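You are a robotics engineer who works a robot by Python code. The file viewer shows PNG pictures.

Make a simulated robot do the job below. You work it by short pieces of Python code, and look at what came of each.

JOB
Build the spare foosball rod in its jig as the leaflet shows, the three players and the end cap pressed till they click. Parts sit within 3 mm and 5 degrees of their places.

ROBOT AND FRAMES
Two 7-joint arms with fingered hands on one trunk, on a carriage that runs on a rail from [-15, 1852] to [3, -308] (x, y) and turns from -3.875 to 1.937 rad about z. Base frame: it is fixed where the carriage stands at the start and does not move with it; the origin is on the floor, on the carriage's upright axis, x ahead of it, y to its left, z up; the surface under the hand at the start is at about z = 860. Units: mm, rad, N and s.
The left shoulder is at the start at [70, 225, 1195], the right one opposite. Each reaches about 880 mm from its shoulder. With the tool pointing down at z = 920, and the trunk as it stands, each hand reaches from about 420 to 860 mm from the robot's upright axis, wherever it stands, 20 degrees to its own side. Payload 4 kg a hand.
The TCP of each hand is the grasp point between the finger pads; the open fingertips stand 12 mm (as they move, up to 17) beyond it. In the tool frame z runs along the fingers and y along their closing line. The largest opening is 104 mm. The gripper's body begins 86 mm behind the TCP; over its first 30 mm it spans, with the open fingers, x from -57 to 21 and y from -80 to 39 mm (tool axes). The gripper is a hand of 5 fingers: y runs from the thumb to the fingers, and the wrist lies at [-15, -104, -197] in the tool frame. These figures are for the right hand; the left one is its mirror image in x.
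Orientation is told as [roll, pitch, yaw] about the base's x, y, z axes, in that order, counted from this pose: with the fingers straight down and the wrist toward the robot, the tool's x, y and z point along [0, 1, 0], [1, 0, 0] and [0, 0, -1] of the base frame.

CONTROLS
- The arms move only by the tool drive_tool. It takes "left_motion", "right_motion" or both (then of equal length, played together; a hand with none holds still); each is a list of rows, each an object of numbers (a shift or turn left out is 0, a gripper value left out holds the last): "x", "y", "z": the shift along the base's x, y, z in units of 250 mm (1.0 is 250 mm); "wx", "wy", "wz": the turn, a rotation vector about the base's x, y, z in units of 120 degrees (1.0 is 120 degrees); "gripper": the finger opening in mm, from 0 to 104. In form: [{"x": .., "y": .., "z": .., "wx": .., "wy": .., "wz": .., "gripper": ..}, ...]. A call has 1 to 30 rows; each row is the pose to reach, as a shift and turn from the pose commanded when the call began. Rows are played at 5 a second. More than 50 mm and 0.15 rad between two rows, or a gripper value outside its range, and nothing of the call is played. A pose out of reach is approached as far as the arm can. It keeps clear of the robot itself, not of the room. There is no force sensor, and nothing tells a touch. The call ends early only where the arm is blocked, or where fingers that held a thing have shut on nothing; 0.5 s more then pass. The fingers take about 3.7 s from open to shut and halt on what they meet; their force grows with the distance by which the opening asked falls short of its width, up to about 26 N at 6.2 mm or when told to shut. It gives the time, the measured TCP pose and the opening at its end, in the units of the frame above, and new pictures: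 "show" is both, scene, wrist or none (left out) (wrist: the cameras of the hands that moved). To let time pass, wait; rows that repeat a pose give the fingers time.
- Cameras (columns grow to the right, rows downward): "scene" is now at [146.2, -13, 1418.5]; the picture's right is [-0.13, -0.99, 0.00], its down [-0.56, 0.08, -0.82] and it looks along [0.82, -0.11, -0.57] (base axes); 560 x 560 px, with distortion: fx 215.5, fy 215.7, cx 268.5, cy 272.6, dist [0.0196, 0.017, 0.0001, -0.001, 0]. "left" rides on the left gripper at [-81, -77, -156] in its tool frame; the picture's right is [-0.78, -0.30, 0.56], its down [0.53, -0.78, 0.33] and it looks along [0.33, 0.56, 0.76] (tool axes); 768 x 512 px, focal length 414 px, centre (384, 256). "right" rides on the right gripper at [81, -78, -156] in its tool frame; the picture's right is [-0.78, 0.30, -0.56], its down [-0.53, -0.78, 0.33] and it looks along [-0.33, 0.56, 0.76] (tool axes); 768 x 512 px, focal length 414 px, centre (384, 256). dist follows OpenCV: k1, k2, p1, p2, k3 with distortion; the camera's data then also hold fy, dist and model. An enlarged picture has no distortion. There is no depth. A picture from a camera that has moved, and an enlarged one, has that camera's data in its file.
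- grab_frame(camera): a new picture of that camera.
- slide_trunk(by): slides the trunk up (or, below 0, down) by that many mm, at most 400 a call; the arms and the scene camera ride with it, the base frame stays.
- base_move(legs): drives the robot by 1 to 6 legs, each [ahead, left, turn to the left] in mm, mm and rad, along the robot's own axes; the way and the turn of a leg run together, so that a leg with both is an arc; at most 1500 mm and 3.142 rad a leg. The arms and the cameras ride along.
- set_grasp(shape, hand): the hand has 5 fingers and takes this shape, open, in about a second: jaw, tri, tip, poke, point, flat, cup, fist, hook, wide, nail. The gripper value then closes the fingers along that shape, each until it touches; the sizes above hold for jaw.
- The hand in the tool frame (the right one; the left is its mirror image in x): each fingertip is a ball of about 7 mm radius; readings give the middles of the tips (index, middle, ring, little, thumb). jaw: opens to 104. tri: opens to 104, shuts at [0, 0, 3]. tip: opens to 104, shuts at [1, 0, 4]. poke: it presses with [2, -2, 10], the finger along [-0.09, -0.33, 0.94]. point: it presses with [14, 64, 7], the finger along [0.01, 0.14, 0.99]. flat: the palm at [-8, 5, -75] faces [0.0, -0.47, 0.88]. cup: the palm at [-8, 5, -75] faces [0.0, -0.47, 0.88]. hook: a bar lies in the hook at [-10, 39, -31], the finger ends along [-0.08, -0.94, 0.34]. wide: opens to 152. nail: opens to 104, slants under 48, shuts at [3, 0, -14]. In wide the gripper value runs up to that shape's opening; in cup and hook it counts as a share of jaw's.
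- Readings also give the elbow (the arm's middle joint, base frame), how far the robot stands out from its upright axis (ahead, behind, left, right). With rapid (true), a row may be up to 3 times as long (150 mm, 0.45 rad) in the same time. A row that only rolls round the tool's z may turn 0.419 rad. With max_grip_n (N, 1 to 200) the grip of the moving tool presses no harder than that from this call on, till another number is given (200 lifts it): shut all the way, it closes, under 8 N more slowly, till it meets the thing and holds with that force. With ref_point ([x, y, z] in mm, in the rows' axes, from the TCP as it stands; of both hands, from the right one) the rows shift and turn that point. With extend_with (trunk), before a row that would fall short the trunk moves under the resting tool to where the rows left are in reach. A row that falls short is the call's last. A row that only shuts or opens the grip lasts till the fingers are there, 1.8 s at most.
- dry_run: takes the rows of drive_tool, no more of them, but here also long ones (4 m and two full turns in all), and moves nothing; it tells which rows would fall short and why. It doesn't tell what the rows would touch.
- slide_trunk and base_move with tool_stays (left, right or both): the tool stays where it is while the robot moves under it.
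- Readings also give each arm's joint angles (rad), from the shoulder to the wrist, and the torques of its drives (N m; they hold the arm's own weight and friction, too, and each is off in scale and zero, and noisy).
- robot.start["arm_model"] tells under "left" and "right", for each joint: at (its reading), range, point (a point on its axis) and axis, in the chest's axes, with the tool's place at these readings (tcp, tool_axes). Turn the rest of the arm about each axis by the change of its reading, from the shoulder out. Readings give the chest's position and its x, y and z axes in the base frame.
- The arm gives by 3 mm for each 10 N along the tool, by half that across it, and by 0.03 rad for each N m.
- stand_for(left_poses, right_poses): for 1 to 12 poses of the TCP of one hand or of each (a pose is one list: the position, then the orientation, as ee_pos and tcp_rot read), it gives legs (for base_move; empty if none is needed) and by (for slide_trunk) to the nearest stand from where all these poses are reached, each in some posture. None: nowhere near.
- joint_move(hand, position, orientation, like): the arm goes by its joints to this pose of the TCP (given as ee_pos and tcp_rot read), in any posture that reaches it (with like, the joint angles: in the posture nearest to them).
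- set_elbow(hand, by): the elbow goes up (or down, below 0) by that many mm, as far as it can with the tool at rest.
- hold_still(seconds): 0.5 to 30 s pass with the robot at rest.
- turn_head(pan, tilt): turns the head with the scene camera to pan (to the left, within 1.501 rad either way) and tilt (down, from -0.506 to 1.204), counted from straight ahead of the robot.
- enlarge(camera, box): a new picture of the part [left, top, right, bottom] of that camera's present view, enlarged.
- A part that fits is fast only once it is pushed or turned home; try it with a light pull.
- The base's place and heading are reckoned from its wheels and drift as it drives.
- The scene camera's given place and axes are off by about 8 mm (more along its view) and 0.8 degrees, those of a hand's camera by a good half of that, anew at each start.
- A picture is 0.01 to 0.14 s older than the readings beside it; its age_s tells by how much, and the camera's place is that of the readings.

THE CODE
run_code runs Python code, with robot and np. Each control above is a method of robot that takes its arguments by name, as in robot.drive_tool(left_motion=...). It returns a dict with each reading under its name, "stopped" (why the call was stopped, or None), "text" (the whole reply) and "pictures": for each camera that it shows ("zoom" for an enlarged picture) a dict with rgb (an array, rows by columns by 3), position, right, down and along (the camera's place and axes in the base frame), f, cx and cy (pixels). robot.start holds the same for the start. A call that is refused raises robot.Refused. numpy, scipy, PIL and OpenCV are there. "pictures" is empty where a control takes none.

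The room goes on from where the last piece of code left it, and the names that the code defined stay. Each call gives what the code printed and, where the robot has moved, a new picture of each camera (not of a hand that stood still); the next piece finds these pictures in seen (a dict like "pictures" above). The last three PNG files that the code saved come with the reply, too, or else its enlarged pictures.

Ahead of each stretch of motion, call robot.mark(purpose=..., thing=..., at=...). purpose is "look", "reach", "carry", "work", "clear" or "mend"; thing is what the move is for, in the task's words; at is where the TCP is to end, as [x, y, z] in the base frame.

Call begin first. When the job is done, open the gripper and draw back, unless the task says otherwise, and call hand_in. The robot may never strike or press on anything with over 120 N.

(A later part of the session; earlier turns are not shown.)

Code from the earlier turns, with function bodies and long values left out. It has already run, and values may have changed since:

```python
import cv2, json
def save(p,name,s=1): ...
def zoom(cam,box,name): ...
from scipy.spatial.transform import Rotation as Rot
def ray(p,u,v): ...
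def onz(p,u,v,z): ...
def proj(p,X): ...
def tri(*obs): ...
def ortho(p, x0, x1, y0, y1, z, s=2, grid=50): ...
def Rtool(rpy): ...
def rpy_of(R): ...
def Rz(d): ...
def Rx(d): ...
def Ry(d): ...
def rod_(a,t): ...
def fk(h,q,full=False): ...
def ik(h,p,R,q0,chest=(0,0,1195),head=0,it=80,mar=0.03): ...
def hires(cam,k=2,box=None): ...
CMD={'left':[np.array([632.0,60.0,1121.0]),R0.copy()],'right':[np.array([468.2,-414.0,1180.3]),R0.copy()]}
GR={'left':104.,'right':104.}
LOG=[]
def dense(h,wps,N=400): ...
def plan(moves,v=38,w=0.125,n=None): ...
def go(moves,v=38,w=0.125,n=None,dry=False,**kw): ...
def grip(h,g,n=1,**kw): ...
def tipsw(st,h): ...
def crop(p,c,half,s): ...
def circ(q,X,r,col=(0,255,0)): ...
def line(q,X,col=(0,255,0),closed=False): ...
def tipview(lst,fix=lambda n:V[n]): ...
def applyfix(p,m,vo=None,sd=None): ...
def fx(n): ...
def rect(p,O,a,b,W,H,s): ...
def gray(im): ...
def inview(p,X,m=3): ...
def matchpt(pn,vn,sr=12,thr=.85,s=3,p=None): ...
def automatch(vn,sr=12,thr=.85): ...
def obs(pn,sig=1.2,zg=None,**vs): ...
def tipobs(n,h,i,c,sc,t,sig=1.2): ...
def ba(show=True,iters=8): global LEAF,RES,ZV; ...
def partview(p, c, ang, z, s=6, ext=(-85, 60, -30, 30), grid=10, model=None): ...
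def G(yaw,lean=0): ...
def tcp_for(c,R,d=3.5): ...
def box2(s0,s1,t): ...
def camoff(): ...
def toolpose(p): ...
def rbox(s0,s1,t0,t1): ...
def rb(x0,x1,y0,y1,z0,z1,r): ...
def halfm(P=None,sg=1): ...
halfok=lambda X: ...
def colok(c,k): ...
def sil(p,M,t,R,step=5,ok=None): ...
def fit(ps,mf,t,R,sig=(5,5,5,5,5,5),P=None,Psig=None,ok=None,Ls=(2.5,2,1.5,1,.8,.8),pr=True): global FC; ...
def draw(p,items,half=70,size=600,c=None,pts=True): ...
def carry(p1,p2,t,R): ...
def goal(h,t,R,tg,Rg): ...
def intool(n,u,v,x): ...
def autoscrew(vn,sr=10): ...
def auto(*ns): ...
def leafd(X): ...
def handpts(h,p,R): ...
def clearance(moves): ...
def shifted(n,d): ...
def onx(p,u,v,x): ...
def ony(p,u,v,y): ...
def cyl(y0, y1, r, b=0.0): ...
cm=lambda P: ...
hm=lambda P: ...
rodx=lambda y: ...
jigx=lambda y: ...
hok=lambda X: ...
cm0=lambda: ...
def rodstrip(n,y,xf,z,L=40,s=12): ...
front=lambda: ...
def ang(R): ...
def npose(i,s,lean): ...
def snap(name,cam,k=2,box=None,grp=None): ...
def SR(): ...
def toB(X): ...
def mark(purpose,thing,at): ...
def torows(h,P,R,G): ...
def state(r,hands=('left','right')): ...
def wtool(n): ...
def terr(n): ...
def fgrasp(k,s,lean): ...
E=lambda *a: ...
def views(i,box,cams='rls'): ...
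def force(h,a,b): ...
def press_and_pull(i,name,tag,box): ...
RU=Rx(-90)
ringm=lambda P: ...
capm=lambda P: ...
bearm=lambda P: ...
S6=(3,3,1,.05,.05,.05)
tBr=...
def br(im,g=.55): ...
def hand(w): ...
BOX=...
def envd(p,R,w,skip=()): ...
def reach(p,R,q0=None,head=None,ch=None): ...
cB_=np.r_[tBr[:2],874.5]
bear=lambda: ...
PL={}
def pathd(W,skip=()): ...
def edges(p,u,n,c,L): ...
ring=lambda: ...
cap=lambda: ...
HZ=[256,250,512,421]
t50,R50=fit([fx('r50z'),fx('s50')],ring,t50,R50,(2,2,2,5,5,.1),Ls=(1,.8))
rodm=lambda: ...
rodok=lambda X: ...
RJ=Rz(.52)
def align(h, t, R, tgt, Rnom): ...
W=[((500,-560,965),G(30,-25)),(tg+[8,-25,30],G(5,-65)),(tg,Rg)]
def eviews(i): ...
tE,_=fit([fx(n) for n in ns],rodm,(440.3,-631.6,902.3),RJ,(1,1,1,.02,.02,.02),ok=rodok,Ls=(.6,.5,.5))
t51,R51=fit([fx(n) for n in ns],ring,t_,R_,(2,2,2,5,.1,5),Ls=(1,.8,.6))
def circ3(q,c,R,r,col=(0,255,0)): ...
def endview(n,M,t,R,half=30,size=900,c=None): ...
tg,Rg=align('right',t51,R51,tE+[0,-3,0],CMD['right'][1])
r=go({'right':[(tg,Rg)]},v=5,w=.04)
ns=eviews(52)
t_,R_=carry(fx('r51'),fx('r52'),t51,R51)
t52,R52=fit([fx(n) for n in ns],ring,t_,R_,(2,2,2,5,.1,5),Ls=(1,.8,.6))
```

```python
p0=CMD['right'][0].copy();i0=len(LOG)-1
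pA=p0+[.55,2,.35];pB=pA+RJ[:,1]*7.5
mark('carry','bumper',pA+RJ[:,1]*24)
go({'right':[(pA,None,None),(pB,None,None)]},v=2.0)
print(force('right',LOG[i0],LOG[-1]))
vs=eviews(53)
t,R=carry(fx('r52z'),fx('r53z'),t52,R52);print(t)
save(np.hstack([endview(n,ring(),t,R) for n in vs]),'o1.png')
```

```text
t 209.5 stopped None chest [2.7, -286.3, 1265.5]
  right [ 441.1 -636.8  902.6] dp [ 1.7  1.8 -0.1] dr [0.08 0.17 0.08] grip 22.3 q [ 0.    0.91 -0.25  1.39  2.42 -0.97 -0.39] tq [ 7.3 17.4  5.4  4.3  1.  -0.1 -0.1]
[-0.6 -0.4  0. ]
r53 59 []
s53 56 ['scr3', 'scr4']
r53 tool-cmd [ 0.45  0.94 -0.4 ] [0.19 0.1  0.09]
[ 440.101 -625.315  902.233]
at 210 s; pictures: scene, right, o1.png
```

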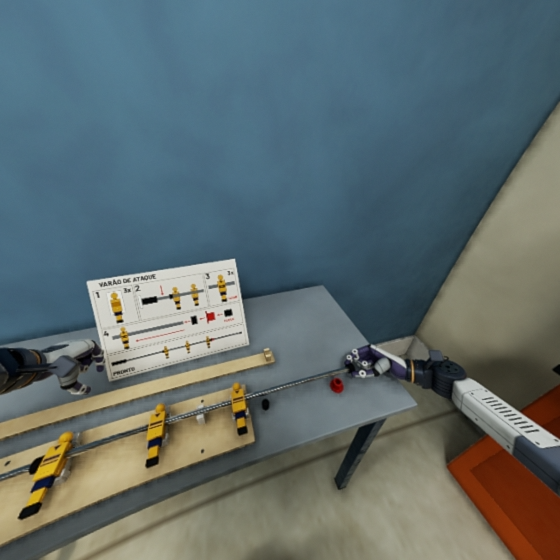

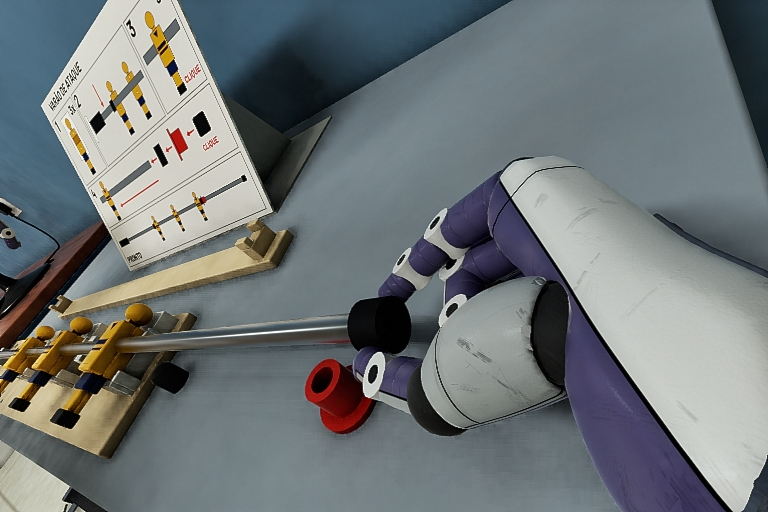

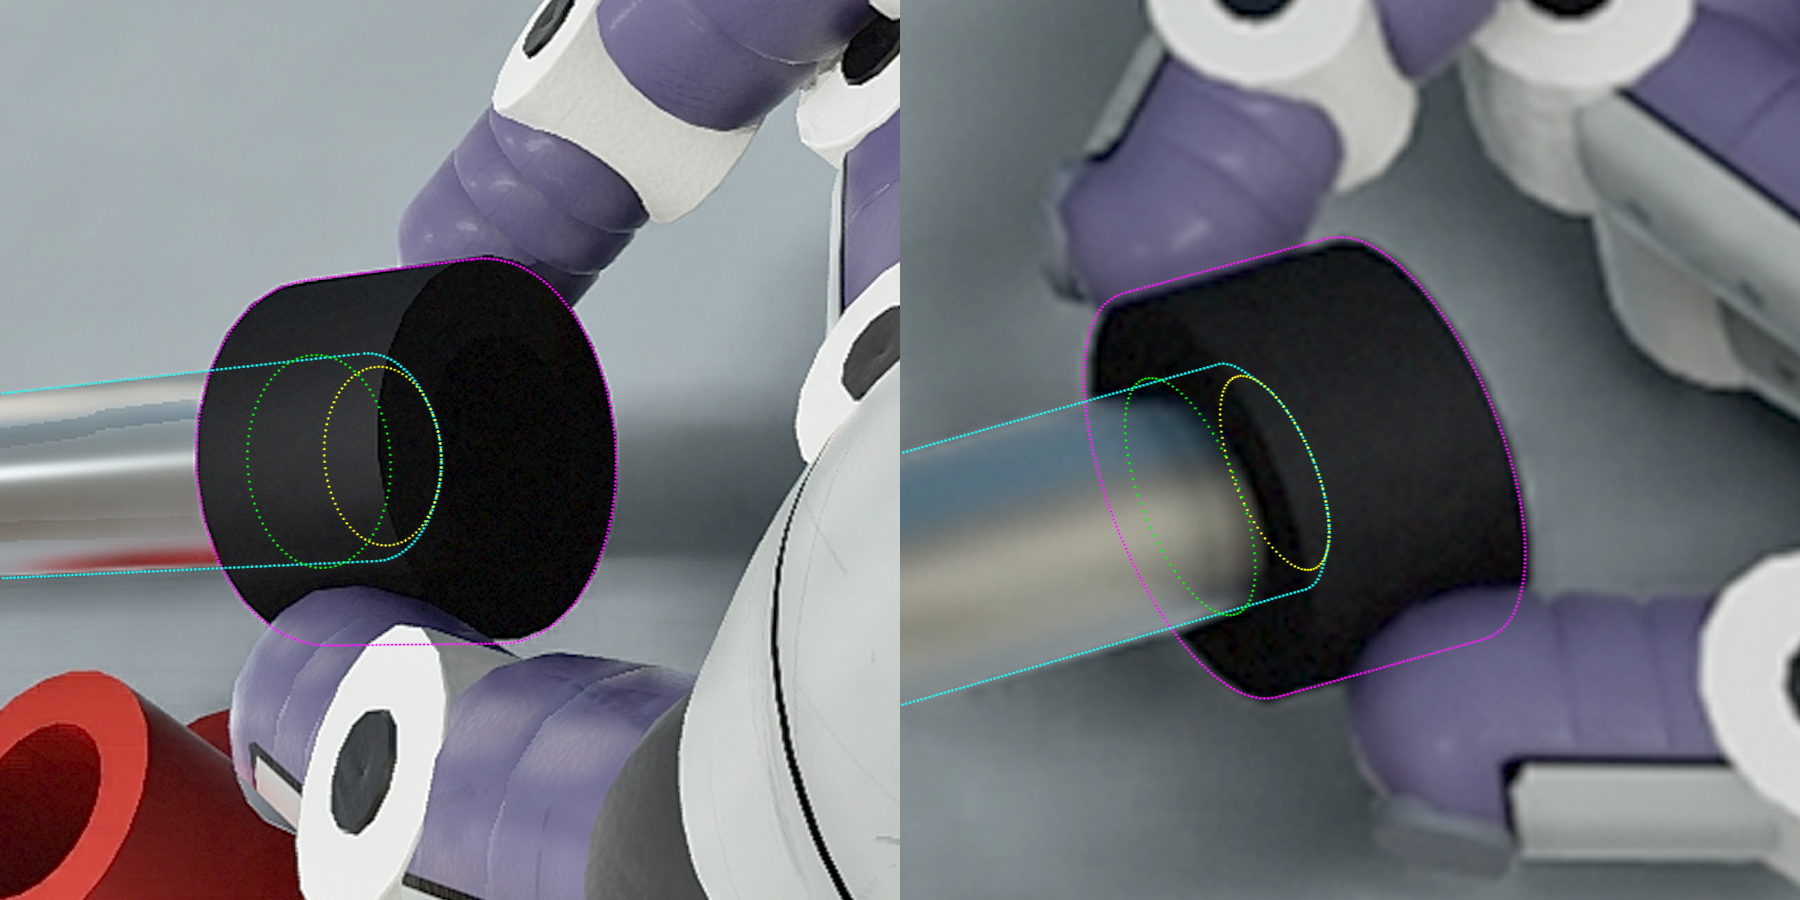

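```python
Rb=CMD['right'][1].copy()
for d in (10,14,17,20):
    p=pB+RJ[:,1]*d;print(d,envd(p,Rb,26),envd(p,Rb,36),envd(p,Rb,38))
print(hand(26).round(1));print(hand(38).round(1))
```

```text
10 (np.float64(4.1), 'rod') (np.float64(6.4), 'table') (np.float64(6.4), 'table')
14 (np.float64(4.1), 'rod') (np.float64(6.4), 'table') (np.float64(6.4), 'table')
17 (np.float64(4.1), 'rod') (np.float64(6.4), 'table') (np.float64(6.4), 'table')
20 (np.float64(4.1), 'rod') (np.float64(5.8), 'rod') (np.float64(5.8), 'rod')
[[   0.    19.     4.     7. ]
 [   0.7   22.5   -1.     7.5]
 [   1.3   26.    -6.     8. ]
 [   2.    29.5  -11.     8.5]
 [   2.    29.5  -11.     8.5]
 [   2.7   31.6  -19.     8.8]
 [   3.3   33.7  -27.     9.2]
 [   4.    35.8  -35.     9.5]
 [   4.    35.8  -35.     9.5]
 [   5.    31.9  -47.3   10.7]
 [   6.    27.9  -59.7   11.8]
 [   7.    24.   -72.    13. ]
 [   0.   -19.     3.     8. ]
 [   0.   -24.2   -3.     8.7]
 [   0.   -29.3   -9.     9.3]
 [   0.   -34.5  -15.    10. ]
 [   0.   -34.5  -15.    10. ]
 [   0.7  -38.1  -26.    11. ]
 [   1.3  -41.8  -37.    12. ]
 [   2.   -45.4  -48.    13. ]
 [   2.   -45.4  -48.    13. ]
 [   3.   -44.3  -58.7   14.7]
 [   4.   -43.1  -69.3   16.3]
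 [   5.   -42.   -80.    18. ]
 [  -9.    -3.5  -47.     7. ]
 [  -9.7   -1.   -41.7    7.7]
 [ -10.3    1.5  -36.3    8.3]
 [ -11.     4.   -31.     9. ]
 [ -11.     4.   -31.     9. ]
 [ -11.3   13.5  -30.7    9.2]
 [ -11.7   23.   -30.3    9.3]
 [ -12.    32.5  -30.     9.5]
 [ -12.    32.5  -30.     9.5]
 [ -12.    29.7  -45.    10.7]
 [ -12.    26.8  -60.    11.8]
 [ -12.    24.   -75.    13. ]
 [ -25.    -7.   -55.     7. ]
 [ -25.7   -5.   -49.3    7.7]
 [ -26.3   -3.   -43.7    8.3]
 [ -27.    -1.   -38.     9. ]
 [ -27.    -1.   -38.     9. ]
 [ -27.3    8.   -37.     9.2]
 [ -27.7   17.   -36.     9.3]
 [ -28.    26.   -35.     9.5]
 [ -28.    26.   -35.     9.5]
 [ -28.7   24.7  -48.7   10.7]
 [ -29.3   23.3  -62.3   11.8]
 [ -30.    22.   -76.    13. ]
 [ -36.    -8.   -62.     7. ]
 [ -37.    -6.3  -57.     7.3]
 [ -38.    -4.7  -52.     7.7]
 [ -39.    -3.   -47.     8. ]
 [ -39.    -3.   -47.     8. ]
 [ -40.3    4.   -46.3    8.3]
 [ -41.7   11.   -45.7    8.7]
 [ -43.    18.   -45.     9. ]
 [ -43.    18.   -45.     9. ]
 [ -44.    18.   -56.    10. ]
 [ -45.    18.   -67.    11. ]
 [ -46.    18.   -78.    12. ]
 [   3.     5.   -92.    18. ]
 [   2.   -10.  -101.3   19.3]
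 [   1.   -25.  -110.7   20.7]
 [   0.   -40.  -120.    22. ]
 [ -38.     5.   -92.    18. ]
 [ -36.3  -10.   -99.7   20. ]
 [ -34.7  -25.  -107.3   22. ]
 [ -33.   -40.  -115.    24. ]
 [ -15.   -62.  -142.    36. ]
 [ -15.   -76.  -160.3   41.3]
 [ -15.   -90.  -178.7   46.7]
 [ -15.  -104.  -197.    52. ]
 [  15.   -78.  -162.     8. ]
 [  35.   -80.7 -165.3    8. ]
 [  55.   -83.3 -168.7    8. ]
 [  75.   -86.  -172.     8. ]
 [  86.   -86.  -167.    26. ]
 [  86.   -86.  -167.    26. ]
 [  86.   -86.  -167.    26. ]
 [  86.   -86.  -167.    26. ]]
[[   0.    25.     4.     7. ]
 [   0.7   28.    -1.     7.5]
 [   1.3   31.    -6.     8. ]
 [   2.    34.   -11.     8.5]
 [   2.    34.   -11.     8.5]
 [   2.7   35.8  -19.     8.8]
 [   3.3   37.6  -27.     9.2]
 [   4.    39.4  -35.     9.5]
 [   4.    39.4  -35.     9.5]
 [   5.    34.3  -47.3   10.7]
 [   6.    29.1  -59.7   11.8]
 [   7.    24.   -72.    13. ]
 [   0.   -25.     3.     8. ]
 [   0.   -29.7   -3.     8.7]
 [   0.   -34.4   -9.     9.3]
 [   0.   -39.   -15.    10. ]
 [   0.   -39.   -15.    10. ]
 [   0.7  -41.8  -26.    11. ]
 [   1.3  -44.5  -37.    12. ]
 [   2.   -47.2  -48.    13. ]
 [   2.   -47.2  -48.    13. ]
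 [   3.   -45.5  -58.7   14.7]
 [   4.   -43.7  -69.3   16.3]
 [   5.   -42.   -80.    18. ]
 [  -9.    -3.5  -47.     7. ]
 [  -9.7   -1.   -41.7    7.7]
 [ -10.3    1.5  -36.3    8.3]
 [ -11.     4.   -31.     9. ]
 [ -11.     4.   -31.     9. ]
 [ -11.3   13.5  -30.7    9.2]
 [ -11.7   23.   -30.3    9.3]
 [ -12.    32.5  -30.     9.5]
 [ -12.    32.5  -30.     9.5]
 [ -12.    29.7  -45.    10.7]
 [ -12.    26.8  -60.    11.8]
 [ -12.    24.   -75.    13. ]
 [ -25.    -7.   -55.     7. ]
 [ -25.7   -5.   -49.3    7.7]
 [ -26.3   -3.   -43.7    8.3]
 [ -27.    -1.   -38.     9. ]
 [ -27.    -1.   -38.     9. ]
 [ -27.3    8.   -37.     9.2]
 [ -27.7   17.   -36.     9.3]
 [ -28.    26.   -35.     9.5]
 [ -28.    26.   -35.     9.5]
 [ -28.7   24.7  -48.7   10.7]
 [ -29.3   23.3  -62.3   11.8]
 [ -30.    22.   -76.    13. ]
 [ -36.    -8.   -62.     7. ]
 [ -37.    -6.3  -57.     7.3]
 [ -38.    -4.7  -52.     7.7]
 [ -39.    -3.   -47.     8. ]
 [ -39.    -3.   -47.     8. ]
 [ -40.3    4.   -46.3    8.3]
 [ -41.7   11.   -45.7    8.7]
 [ -43.    18.   -45.     9. ]
 [ -43.    18.   -45.     9. ]
 [ -44.    18.   -56.    10. ]
 [ -45.    18.   -67.    11. ]
 [ -46.    18.   -78.    12. ]
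 [   3.     5.   -92.    18. ]
 [   2.   -10.  -101.3   19.3]
 [   1.   -25.  -110.7   20.7]
 [   0.   -40.  -120.    22. ]
 [ -38.     5.   -92.    18. ]
 [ -36.3  -10.   -99.7   20. ]
 [ -34.7  -25.  -107.3   22. ]
 [ -33.   -40.  -115.    24. ]
 [ -15.   -62.  -142.    36. ]
 [ -15.   -76.  -160.3   41.3]
 [ -15.   -90.  -178.7   46.7]
 [ -15.  -104.  -197.    52. ]
 [  15.   -78.  -162.     8. ]
 [  35.   -80.7 -165.3    8. ]
 [  55.   -83.3 -168.7    8. ]
 [  75.   -86.  -172.     8. ]
 [  86.   -86.  -167.    26. ]
 [  86.   -86.  -167.    26. ]
 [  86.   -86.  -167.    26. ]
 [  86.   -86.  -167.    26. ]]
at 210 s; pictures: none, as the robot has not moved
```

```python
pC=pB+RJ[:,1]*17
mark('carry','bumper',pC)
go({'right':[(pC,None,None)]},v=5)
print(force('right',LOG[i0],LOG[-1]))
vs=eviews(54)
t54,R54=carry(fx('r52z'),fx('r54z'),t52,R52);print(t54)
save(np.hstack([endview(n,ring(),t54,R54,c=tE+[0,10,0]) for n in vs]),'o1.png')
```

```text
t 211.0 stopped None chest [2.8, -286.3, 1265.5]
  right [ 440.6 -621.   903.5] dp [1.4 0.6 0.8] dr [0.19 0.17 0.08] grip 22.1 q [-0.02  0.9  -0.25  1.44  2.41 -0.93 -0.37] tq [ 7.3 17.   5.6  4.3  1.1 -0.1 -0.1]
[-0.8 -0.6 -0.1]
r54 58 []
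s54 56 ['scr3', 'scr4']
r54 tool-cmd [-0.01  1.24 -0.26] [0.23 0.1  0.05]
[ 439.501 -608.093  902.378]
at 211 s; pictures: scene, right, o1.png
```

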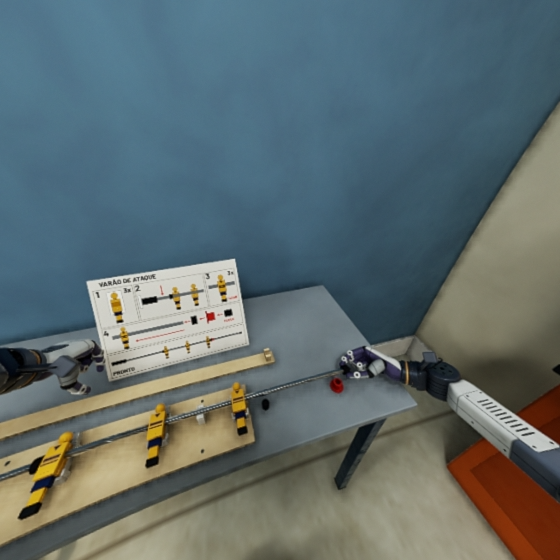

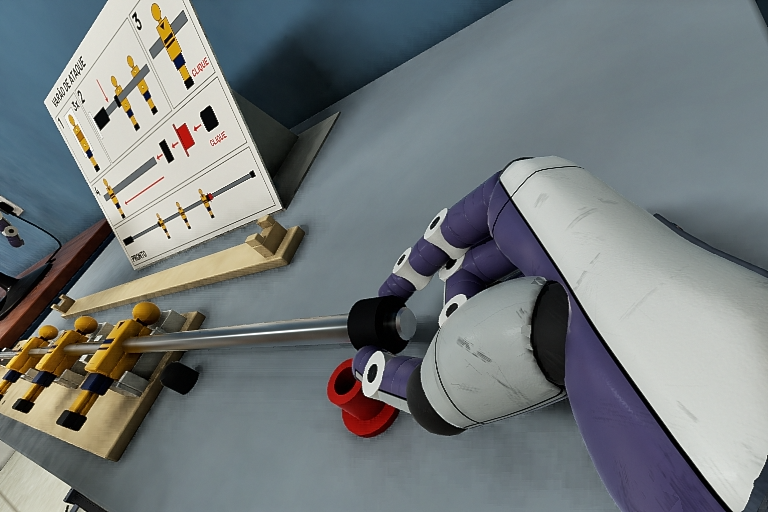

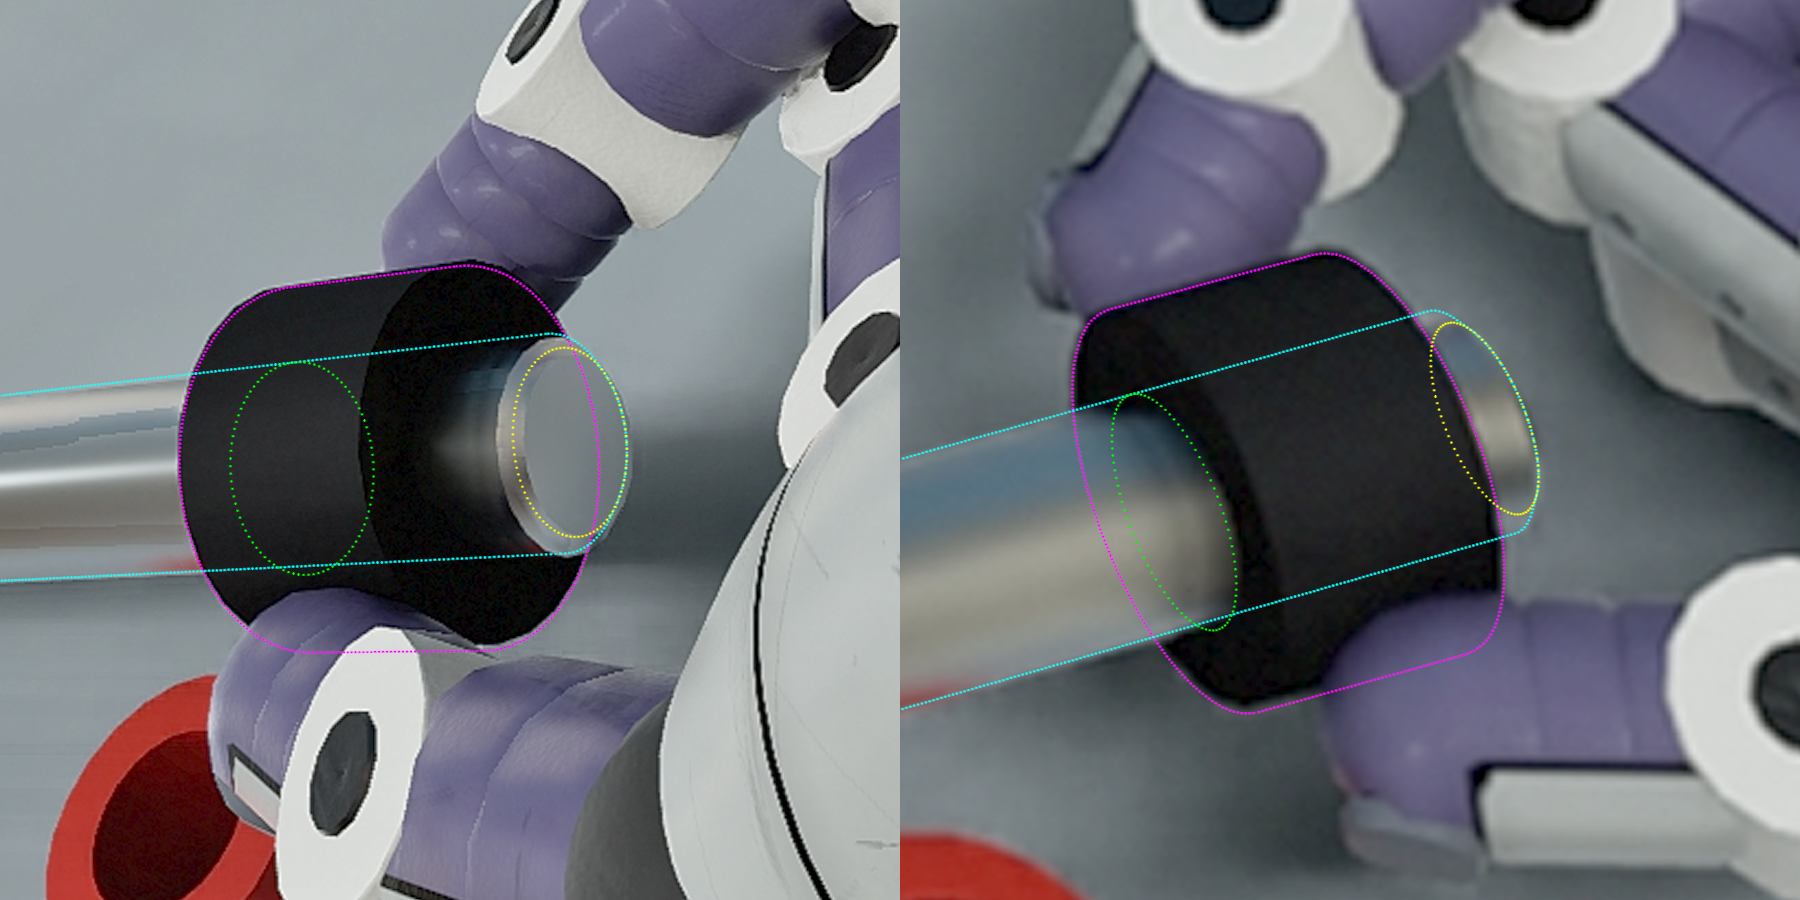

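```python
BOX['bump']=(427,452,-625,-608,890,915)
tBr2,RB2=fit([fx('r53'),fx('s54'),fx('s53')],bear,tBr,RU,S6)
print(tBr,cB_)
for ln in (60,65,70):
    Rp=G(90,ln);cB=np.array([tBr2[0],tBr2[1],874.5]);pg=tcp_for(cB,Rp)
    print(ln,envd(pg,Rp,38,('bear',)),envd(pg,Rp,24,('bear',)),reach(pg,Rp))
    Rt=G(.5,ln-90)
    for y in (-660,-600,-480,-352):
        p=tcp_for([jigx(y)-.4,y,902.5],Rt);S=hand(24);X=p+S[:,:3]@Rt.T;d=np.hypot(X[:,0]-jigx(X[:,1]),X[:,2]-902.6)-7-S[:,3]
        print('   ',y,envd(p,Rt,24,('bear','bump')),d[24:].min().round(1),reach(p,Rt)[1])
```

```text
pos [ 421.63 -586.3   859.59] rpy [-90.   0.   0.] sd [0.09 0.11 0.13 0.05 0.05 0.05] n 192 rms 0.32
[ 421.221 -586.336  859.805] [ 421.221 -586.336  874.5  ]
60 (np.float64(7.8), 'bump') (np.float64(7.8), 'bump') (array([-0.416,  0.697,  0.032,  2.011,  1.585, -0.658, -2.313]), '0.50', array([ -61.853, -725.448, 1019.947]))
    -660 (np.float64(20.0), 'rod') 6.4 0.68
    -600 (np.float64(2.4), 'rod') 6.4 0.55
    -480 (np.float64(2.4), 'rod') 6.4 0.39
    -352 (np.float64(2.4), 'rod') 6.4 0.37
65 (np.float64(8.3), 'bump') (np.float64(8.3), 'bump') (array([-0.432,  0.54 ,  0.123,  1.988,  1.609, -0.752, -2.494]), '0.51', array([ -73.792, -681.871,  993.94 ]))
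    -660 (np.float64(20.0), 'rod') 10.0 0.63
    -600 (np.float64(2.4), 'rod') 10.0 0.51
    -480 (np.float64(2.4), 'rod') 10.0 0.36
    -352 (np.float64(2.4), 'rod') 10.0 0.36
70 (np.float64(8.4), 'bump') (np.float64(8.8), 'bump') (array([-0.427,  0.385,  0.21 ,  1.958,  1.628, -0.86 , -2.666]), '0.34', array([ -77.431, -635.946,  972.526]))
    -660 (np.float64(20.0), 'rod') 12.8 0.58
    -600 (np.float64(2.4), 'rod') 12.8 0.47
    -480 (np.float64(2.4), 'rod') 12.8 0.34
    -352 (np.float64(2.4), 'rod') 12.8 0.35
at 211 s; pictures: none, as the robot has not moved
```

```python
from scipy.spatial.transform import Slerp
def sl(A,B,u): return Slerp([0,1],Rot.from_matrix([A,B]))(u).as_matrix()
Rp=G(90,65);cB=np.array([421.5,-586.3,874.5]);pg=tcp_for(cB,Rp)
print(np.degrees(Rot.from_matrix(Rp@Rb.T).magnitude()))
pre=pg+[-38,0,9]
W=[(pC+[-1,-14,14],Rb,38),(pC+[-6,-16,48],sl(Rb,Rp,.12),38),(np.array([400,-612,965.]),sl(Rb,Rp,.5),38),(np.array([372,-590,925.]),sl(Rb,Rp,.9),38),(pre,Rp,38)]
g0=GR['right'];GR['right']=38
pathd(W,('bump',));pathd(W)
P_,R_,_=plan({'right':W},n=30)['right'];q=None
for p,r in zip(P_,R_):
    q,m,el=reach(p,r,q);print(p.round(),(p+r@[86,-86,-167]).round(),envd(p,r,38),m,q.round(2),el.round())
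go({'right':W},dry=True);GR['right']=g0
```

```text
150.65359117527328
path clearance (np.float64(7.9), 'table') at 0 [ 439. -624.  904.] [7.9, 25.4, 39.1, 44.9, 50.8, 55.8, 58.3, 58.7, 51.8, 36.6]
path clearance (np.float64(4.9), 'bump') at 0 [ 439. -624.  904.] [4.9, 16.5, 30.4, 35.5, 40.6, 45.3, 48.0, 49.1, 48.4, 36.6]
[ 439. -626.  906.] [ 353. -760. 1037.] (np.float64(5.0), 'bump') 0.84 [-0.05  0.66  0.09  1.44  2.02 -1.15 -0.19] [  32. -726.  998.]
[ 439. -634.  913.] [ 353. -769. 1044.] (np.float64(5.6), 'bump') 0.75 [-0.03  0.58  0.21  1.44  1.9  -1.26 -0.14] [  39. -706.  983.]
[ 438. -636.  924.] [ 350. -770. 1056.] (np.float64(8.4), 'bump') 0.71 [-0.03  0.55  0.26  1.47  1.86 -1.3  -0.11] [  40. -701.  979.]
[ 436. -637.  936.] [ 344. -765. 1070.] (np.float64(17.5), 'bump') 0.70 [-0.03  0.56  0.28  1.51  1.84 -1.31 -0.15] [  40. -703.  980.]
[ 435. -638.  946.] [ 336. -757. 1082.] (np.float64(25.1), 'bump') 0.70 [-0.03  0.58  0.29  1.56  1.83 -1.31 -0.21] [  38. -707.  984.]
[ 433. -638.  951.] [ 327. -750. 1088.] (np.float64(28.8), 'bump') 0.71 [-0.04  0.59  0.29  1.59  1.82 -1.3  -0.28] [  36. -711.  986.]
[ 431. -637.  954.] [ 319. -743. 1091.] (np.float64(30.8), 'bump') 0.71 [-0.05  0.6   0.29  1.62  1.82 -1.29 -0.34] [  32. -714.  988.]
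[ 428. -635.  956.] [ 309. -735. 1093.] (np.float64(32.6), 'bump') 0.72 [-0.06  0.61  0.3   1.66  1.81 -1.28 -0.41] [  28. -716.  990.]
[ 424. -633.  958.] [ 299. -727. 1093.] (np.float64(34.3), 'bump') 0.74 [-0.08  0.62  0.3   1.7   1.8  -1.27 -0.49] [  24. -718.  992.]
[ 421. -630.  960.] [ 289. -718. 1092.] (np.float64(36.0), 'bump') 0.75 [-0.1   0.63  0.3   1.74  1.79 -1.26 -0.56] [  18. -720.  994.]
[ 417. -627.  962.] [ 278. -709. 1090.] (np.float64(37.8), 'bump') 0.73 [-0.12  0.64  0.31  1.79  1.78 -1.24 -0.64] [  12. -721.  996.]
[ 413. -623.  963.] [ 267. -701. 1087.] (np.float64(39.6), 'bump') 0.68 [-0.15  0.64  0.32  1.83  1.76 -1.23 -0.71] [   5. -722.  997.]
[ 409. -620.  964.] [ 257. -693. 1083.] (np.float64(41.4), 'bump') 0.63 [-0.17  0.64  0.33  1.88  1.75 -1.21 -0.78] [  -2. -721.  998.]
[ 405. -616.  965.] [ 247. -686. 1077.] (np.float64(43.1), 'bump') 0.59 [-0.2   0.64  0.34  1.92  1.73 -1.2  -0.86] [  -9. -720.  998.]
[ 402. -614.  965.] [ 237. -679. 1071.] (np.float64(44.7), 'bump') 0.55 [-0.23  0.63  0.35  1.97  1.71 -1.18 -0.93] [ -16. -716.  997.]
[ 399. -611.  965.] [ 228. -673. 1063.] (np.float64(46.0), 'bump') 0.51 [-0.25  0.61  0.36  2.    1.69 -1.17 -1.01] [ -24. -711.  996.]
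[ 395. -609.  964.] [ 219. -668. 1054.] (np.float64(47.0), 'bump') 0.47 [-0.28  0.59  0.38  2.04  1.66 -1.15 -1.09] [ -32. -705.  993.]
[ 392. -606.  962.] [ 211. -664. 1043.] (np.float64(47.8), 'bump') 0.44 [-0.31  0.57  0.39  2.08  1.64 -1.14 -1.18] [ -40. -698.  991.]
[ 388. -604.  960.] [ 203. -661. 1031.] (np.float64(48.4), 'bump') 0.41 [-0.34  0.54  0.4   2.11  1.62 -1.14 -1.29] [ -49. -690.  989.]
[ 385. -601.  956.] [ 196. -659. 1018.] (np.float64(48.8), 'bump') 0.38 [-0.36  0.51  0.41  2.13  1.59 -1.13 -1.4 ] [ -57. -680.  986.]
[ 381. -599.  952.] [ 190. -657. 1004.] (np.float64(49.1), 'bump') 0.36 [-0.39  0.48  0.41  2.16  1.57 -1.12 -1.52] [ -65. -671.  984.]
[ 378. -597.  948.] [ 185. -657.  990.] (np.float64(49.1), 'bump') 0.34 [-0.42  0.45  0.42  2.18  1.55 -1.12 -1.64] [ -73. -661.  982.]
[ 375. -595.  942.] [ 182. -658.  975.] (np.float64(49.0), 'bump') 0.33 [-0.44  0.43  0.41  2.19  1.54 -1.11 -1.76] [ -81. -652.  981.]
[ 374. -593.  937.] [ 179. -659.  962.] (np.float64(48.5), 'bump') 0.32 [-0.46  0.4   0.41  2.19  1.53 -1.09 -1.89] [ -88. -644.  981.]
[ 372. -591.  930.] [ 179. -661.  948.] (np.float64(47.7), 'bump') 0.32 [-0.48  0.38  0.4   2.19  1.52 -1.08 -2.01] [ -94. -637.  981.]
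[ 372. -590.  924.] [ 180. -664.  935.] (np.float64(44.4), 'bear') 0.33 [-0.5   0.37  0.39  2.19  1.51 -1.06 -2.12] [ -99. -632.  981.]
[ 374. -588.  913.] [ 182. -666.  918.] (np.float64(36.7), 'bear') 0.35 [-0.51  0.36  0.36  2.16  1.51 -1.03 -2.25] [-103. -627.  981.]
[ 377. -587.  899.] [ 187. -669.  897.] (np.float64(26.5), 'bear') 0.39 [-0.52  0.35  0.34  2.12  1.52 -1.   -2.4 ] [-105. -623.  981.]
[ 379. -587.  889.] [ 191. -671.  883.] (np.float64(21.9), 'bear') 0.42 [-0.52  0.34  0.32  2.09  1.53 -0.97 -2.49] [-105. -620.  980.]
[ 380. -586.  885.] [ 193. -672.  878.] (np.float64(19.0), 'table') 0.43 [-0.52  0.34  0.31  2.08  1.54 -0.97 -2.53] [-105. -620.  979.]
27 rows; every row is in reach
right fingertips at the last pose, as now bent (base frame): [[384.0, -568.0, 884.0], [331.0, -587.0, 917.0], [332.0, -589.0, 936.0], [333.0, -590.0, 949.0], [384.0, -602.0, 884.0]]
at 211 s; pictures: scene
```

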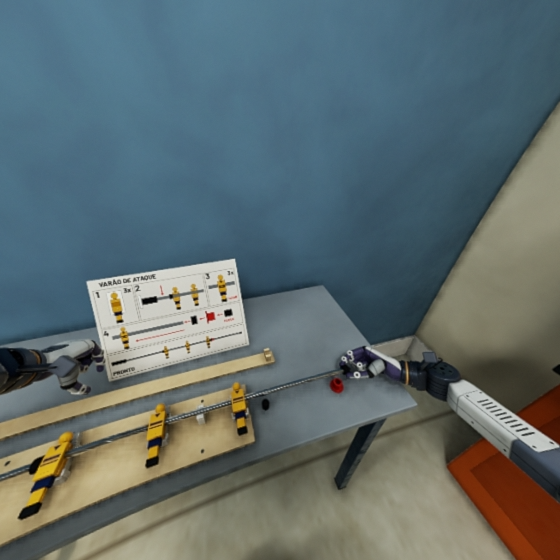

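```python
mark('clear','bumper',pC)
grip('right',38)
mark('reach','bearing',pg)
go({'right':W})
vs=views(55,[290,330,400,440],'rs')
tB5,RB5=fit([fx(n) for n in vs],bear,tBr2,RU,S6)
save(np.hstack([draw(fx(n),[(bear(),tB5,RB5)],60,800) for n in vs]),'o1.png')
```

```text
t 212.4 stopped None chest [2.7, -286.3, 1265.5]
  right [ 440.6 -621.3  903.6] dp [1.4 0.3 0.9] dr [0.08 0.17 0.09] grip 39.3 q [-0.02  0.9  -0.25  1.44  2.41 -0.93 -0.37] tq [ 7.5 16.1  5.1  3.9  1.  -0.2 -0.1]
t 218.3 stopped None chest [3.2, -286.9, 1264.8]
  right [ 382.  -586.2  884.2] dp [ 1.7  0.1 -0.8] dr [ 0.11 -0.09 -0.2 ] grip 39.6 q [-0.58  0.61  0.15  2.08  1.71 -0.66 -2.55] tq [1.6 9.3 2.9 6.2 0.7 0.6 0. ]
r55 11 []
s55 0 []
r55 tool-cmd [-0.01 -0.82 -1.89] [ 0.02 -0.07 -0.16]
pos [ 421.92 -586.63  859.48] rpy [-90.  -0.  -0.] sd [0.12 0.09 0.09 0.05 0.05 0.05] n 161 rms 0.46
at 218 s; pictures: scene, right, o1.png
```

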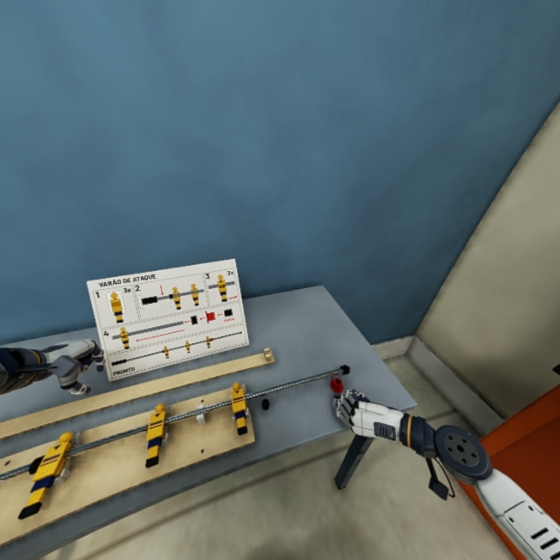

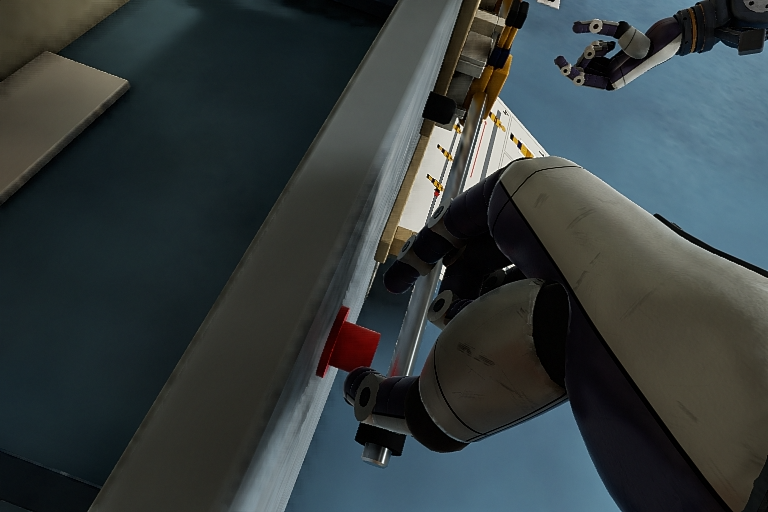

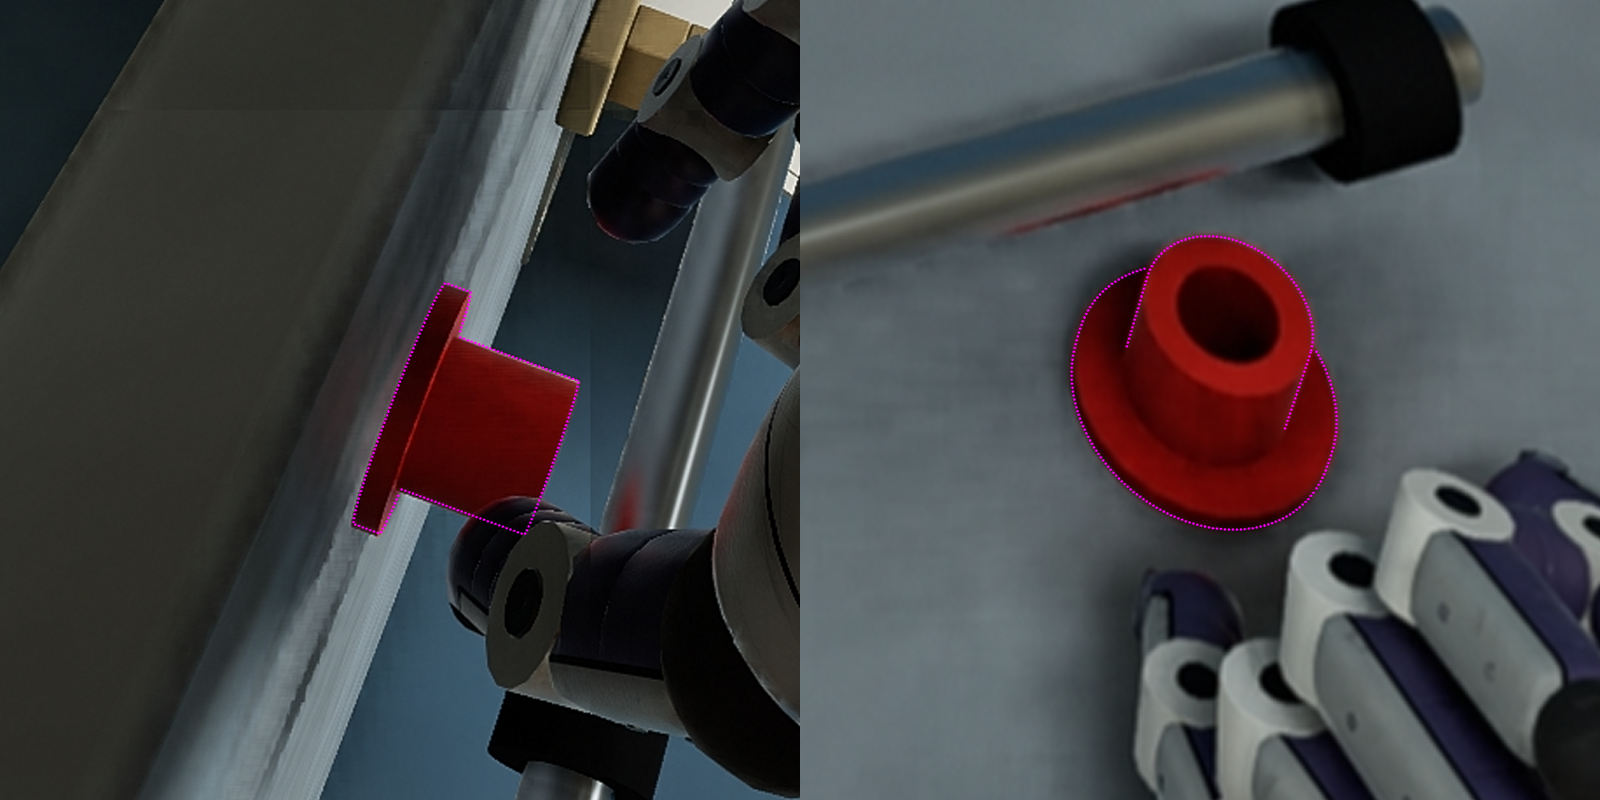

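```python
pg=np.array([421.9,-586.6,874.5])-Rp@[1,0,4]-np.array([0,-.8,-1.9]);print(pg)
mark('reach','bearing',pg)
go({'right':[(pg,None,None)]},v=12)
vs=views(56,[290,330,400,440],'rs')
tB6,RB6=fit([fx(n) for n in vs],bear,tB5,RU,S6)
save(np.hstack([br(draw(fx(n),[(bear(),tB6,RB6)],45,800,c=tB6+[0,0,14]),.6) for n in vs]),'o1.png')
```

```text
[ 418.697 -585.8    878.997]
t 219.9 stopped None chest [3.2, -286.9, 1264.8]
  right [ 419.4 -585.4  879.2] dp [0.7 0.4 0.2] dr [ 0.11 -0.03 -0.2 ] grip 39.6 q [-0.44  0.63  0.07  2.    1.66 -0.66 -2.48] tq [3.4 8.9 3.1 6.  0.7 0.8 0. ]
r56 14 []
s56 0 []
r56 tool-cmd [0.6  0.41 0.35] [-0.01 -0.06 -0.14]
pos [ 421.85 -586.42  859.8 ] rpy [-90.  -0.  -0.] sd [0.4  0.42 0.69 0.05 0.05 0.05] n 12 rms 0.37
at 220 s; pictures: scene, right, o1.png
```

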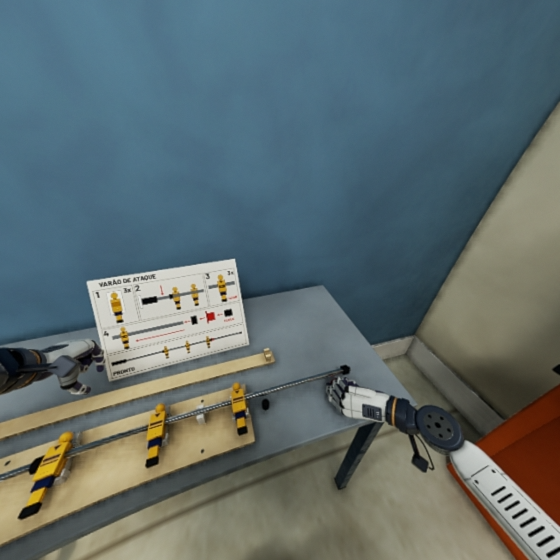

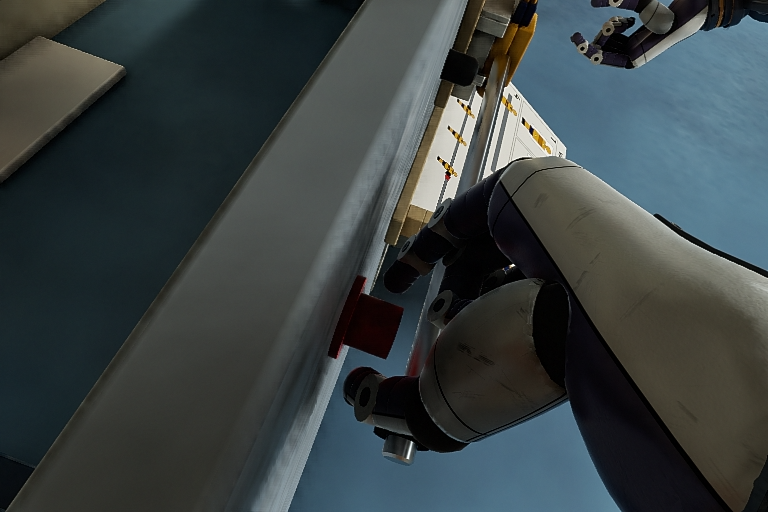

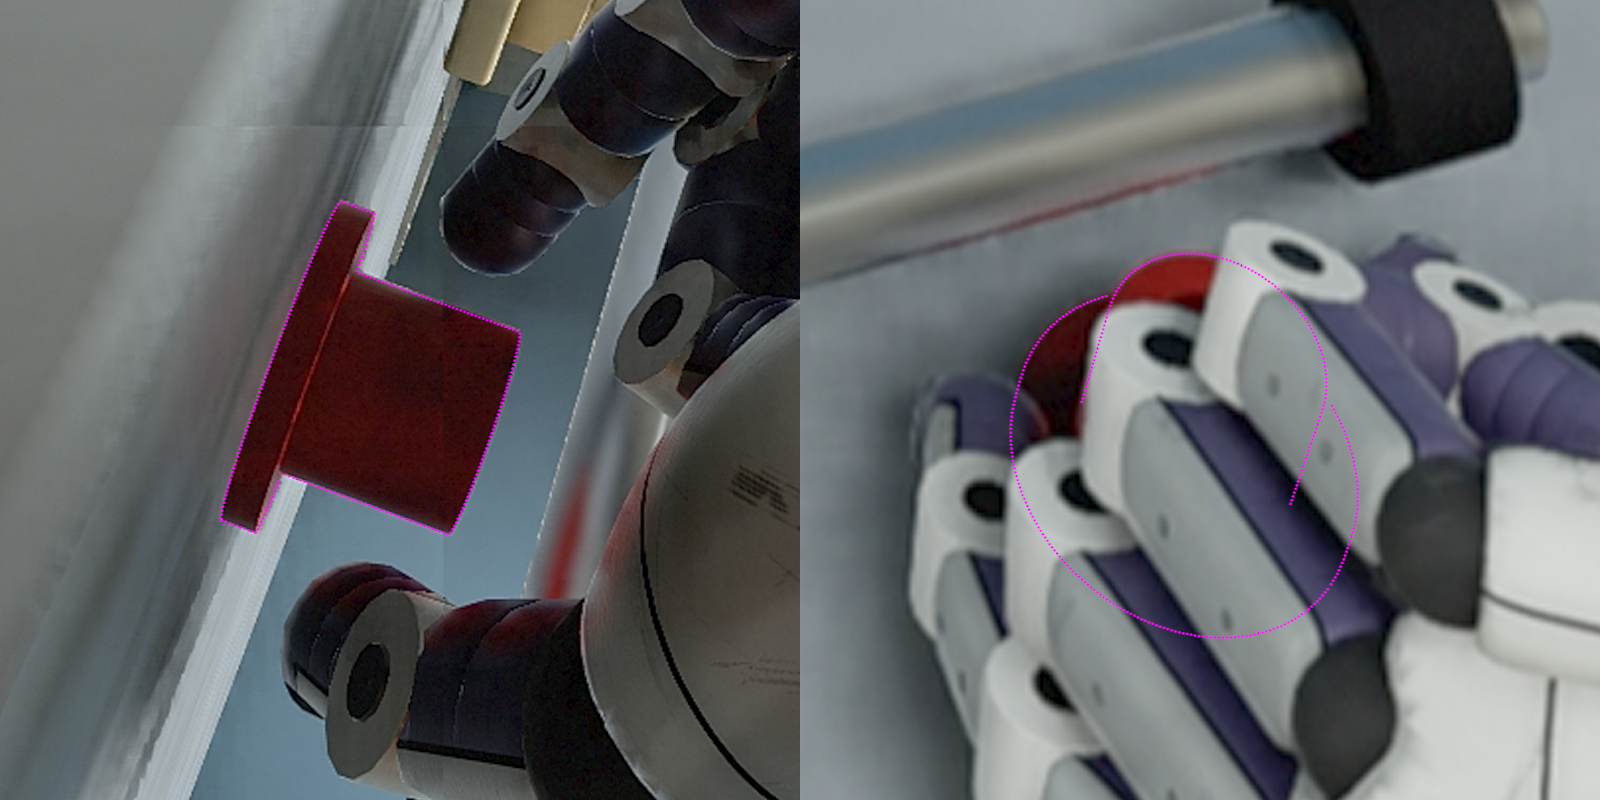

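```python
pg2=pg+[-.2,-.9,-1.5]
mark('reach','bearing',pg2)
go({'right':[(pg2,None,30)]},n=2,max_grip_n=14)
grip('right',18,max_grip_n=14)
vs=views(57,[290,330,400,440],'rs')
snap('r57z','right',3,HZ,grp='r57')
save(np.hstack([br(draw(fx(n),[(bear(),tB6,RB6)],35,800,c=tB6+[0,0,14]),.6) for n in ('r57z','s57')]),'o1.png')
```

```text
t 221.2 stopped None chest [3.2, -286.9, 1264.8]
  right [ 420.6 -587.3  877.7] dp [ 2.1 -0.6  0.2] dr [ 0.11 -0.09 -0.21] grip 29.9 q [-0.44  0.62  0.07  1.99  1.66 -0.66 -2.49] tq [ 2.7  8.5  3.5  5.8  0.9  0.6 -0. ]
t 222.3 stopped None chest [3.1, -286.8, 1264.8]
  right [ 420.5 -587.2  878. ] dp [ 2.  -0.5  0.5] dr [ 0.11 -0.09 -0.21] grip 21.3 q [-0.44  0.62  0.07  1.99  1.66 -0.66 -2.49] tq [ 2.7  9.4  3.3  6.   0.8  0.6 -0. ]
r57 15 []
s57 0 []
r57 tool-cmd [ 0.4   0.79 -0.  ] [ 0.06 -0.03 -0.18]
at 222 s; pictures: scene, right, o1.png
```

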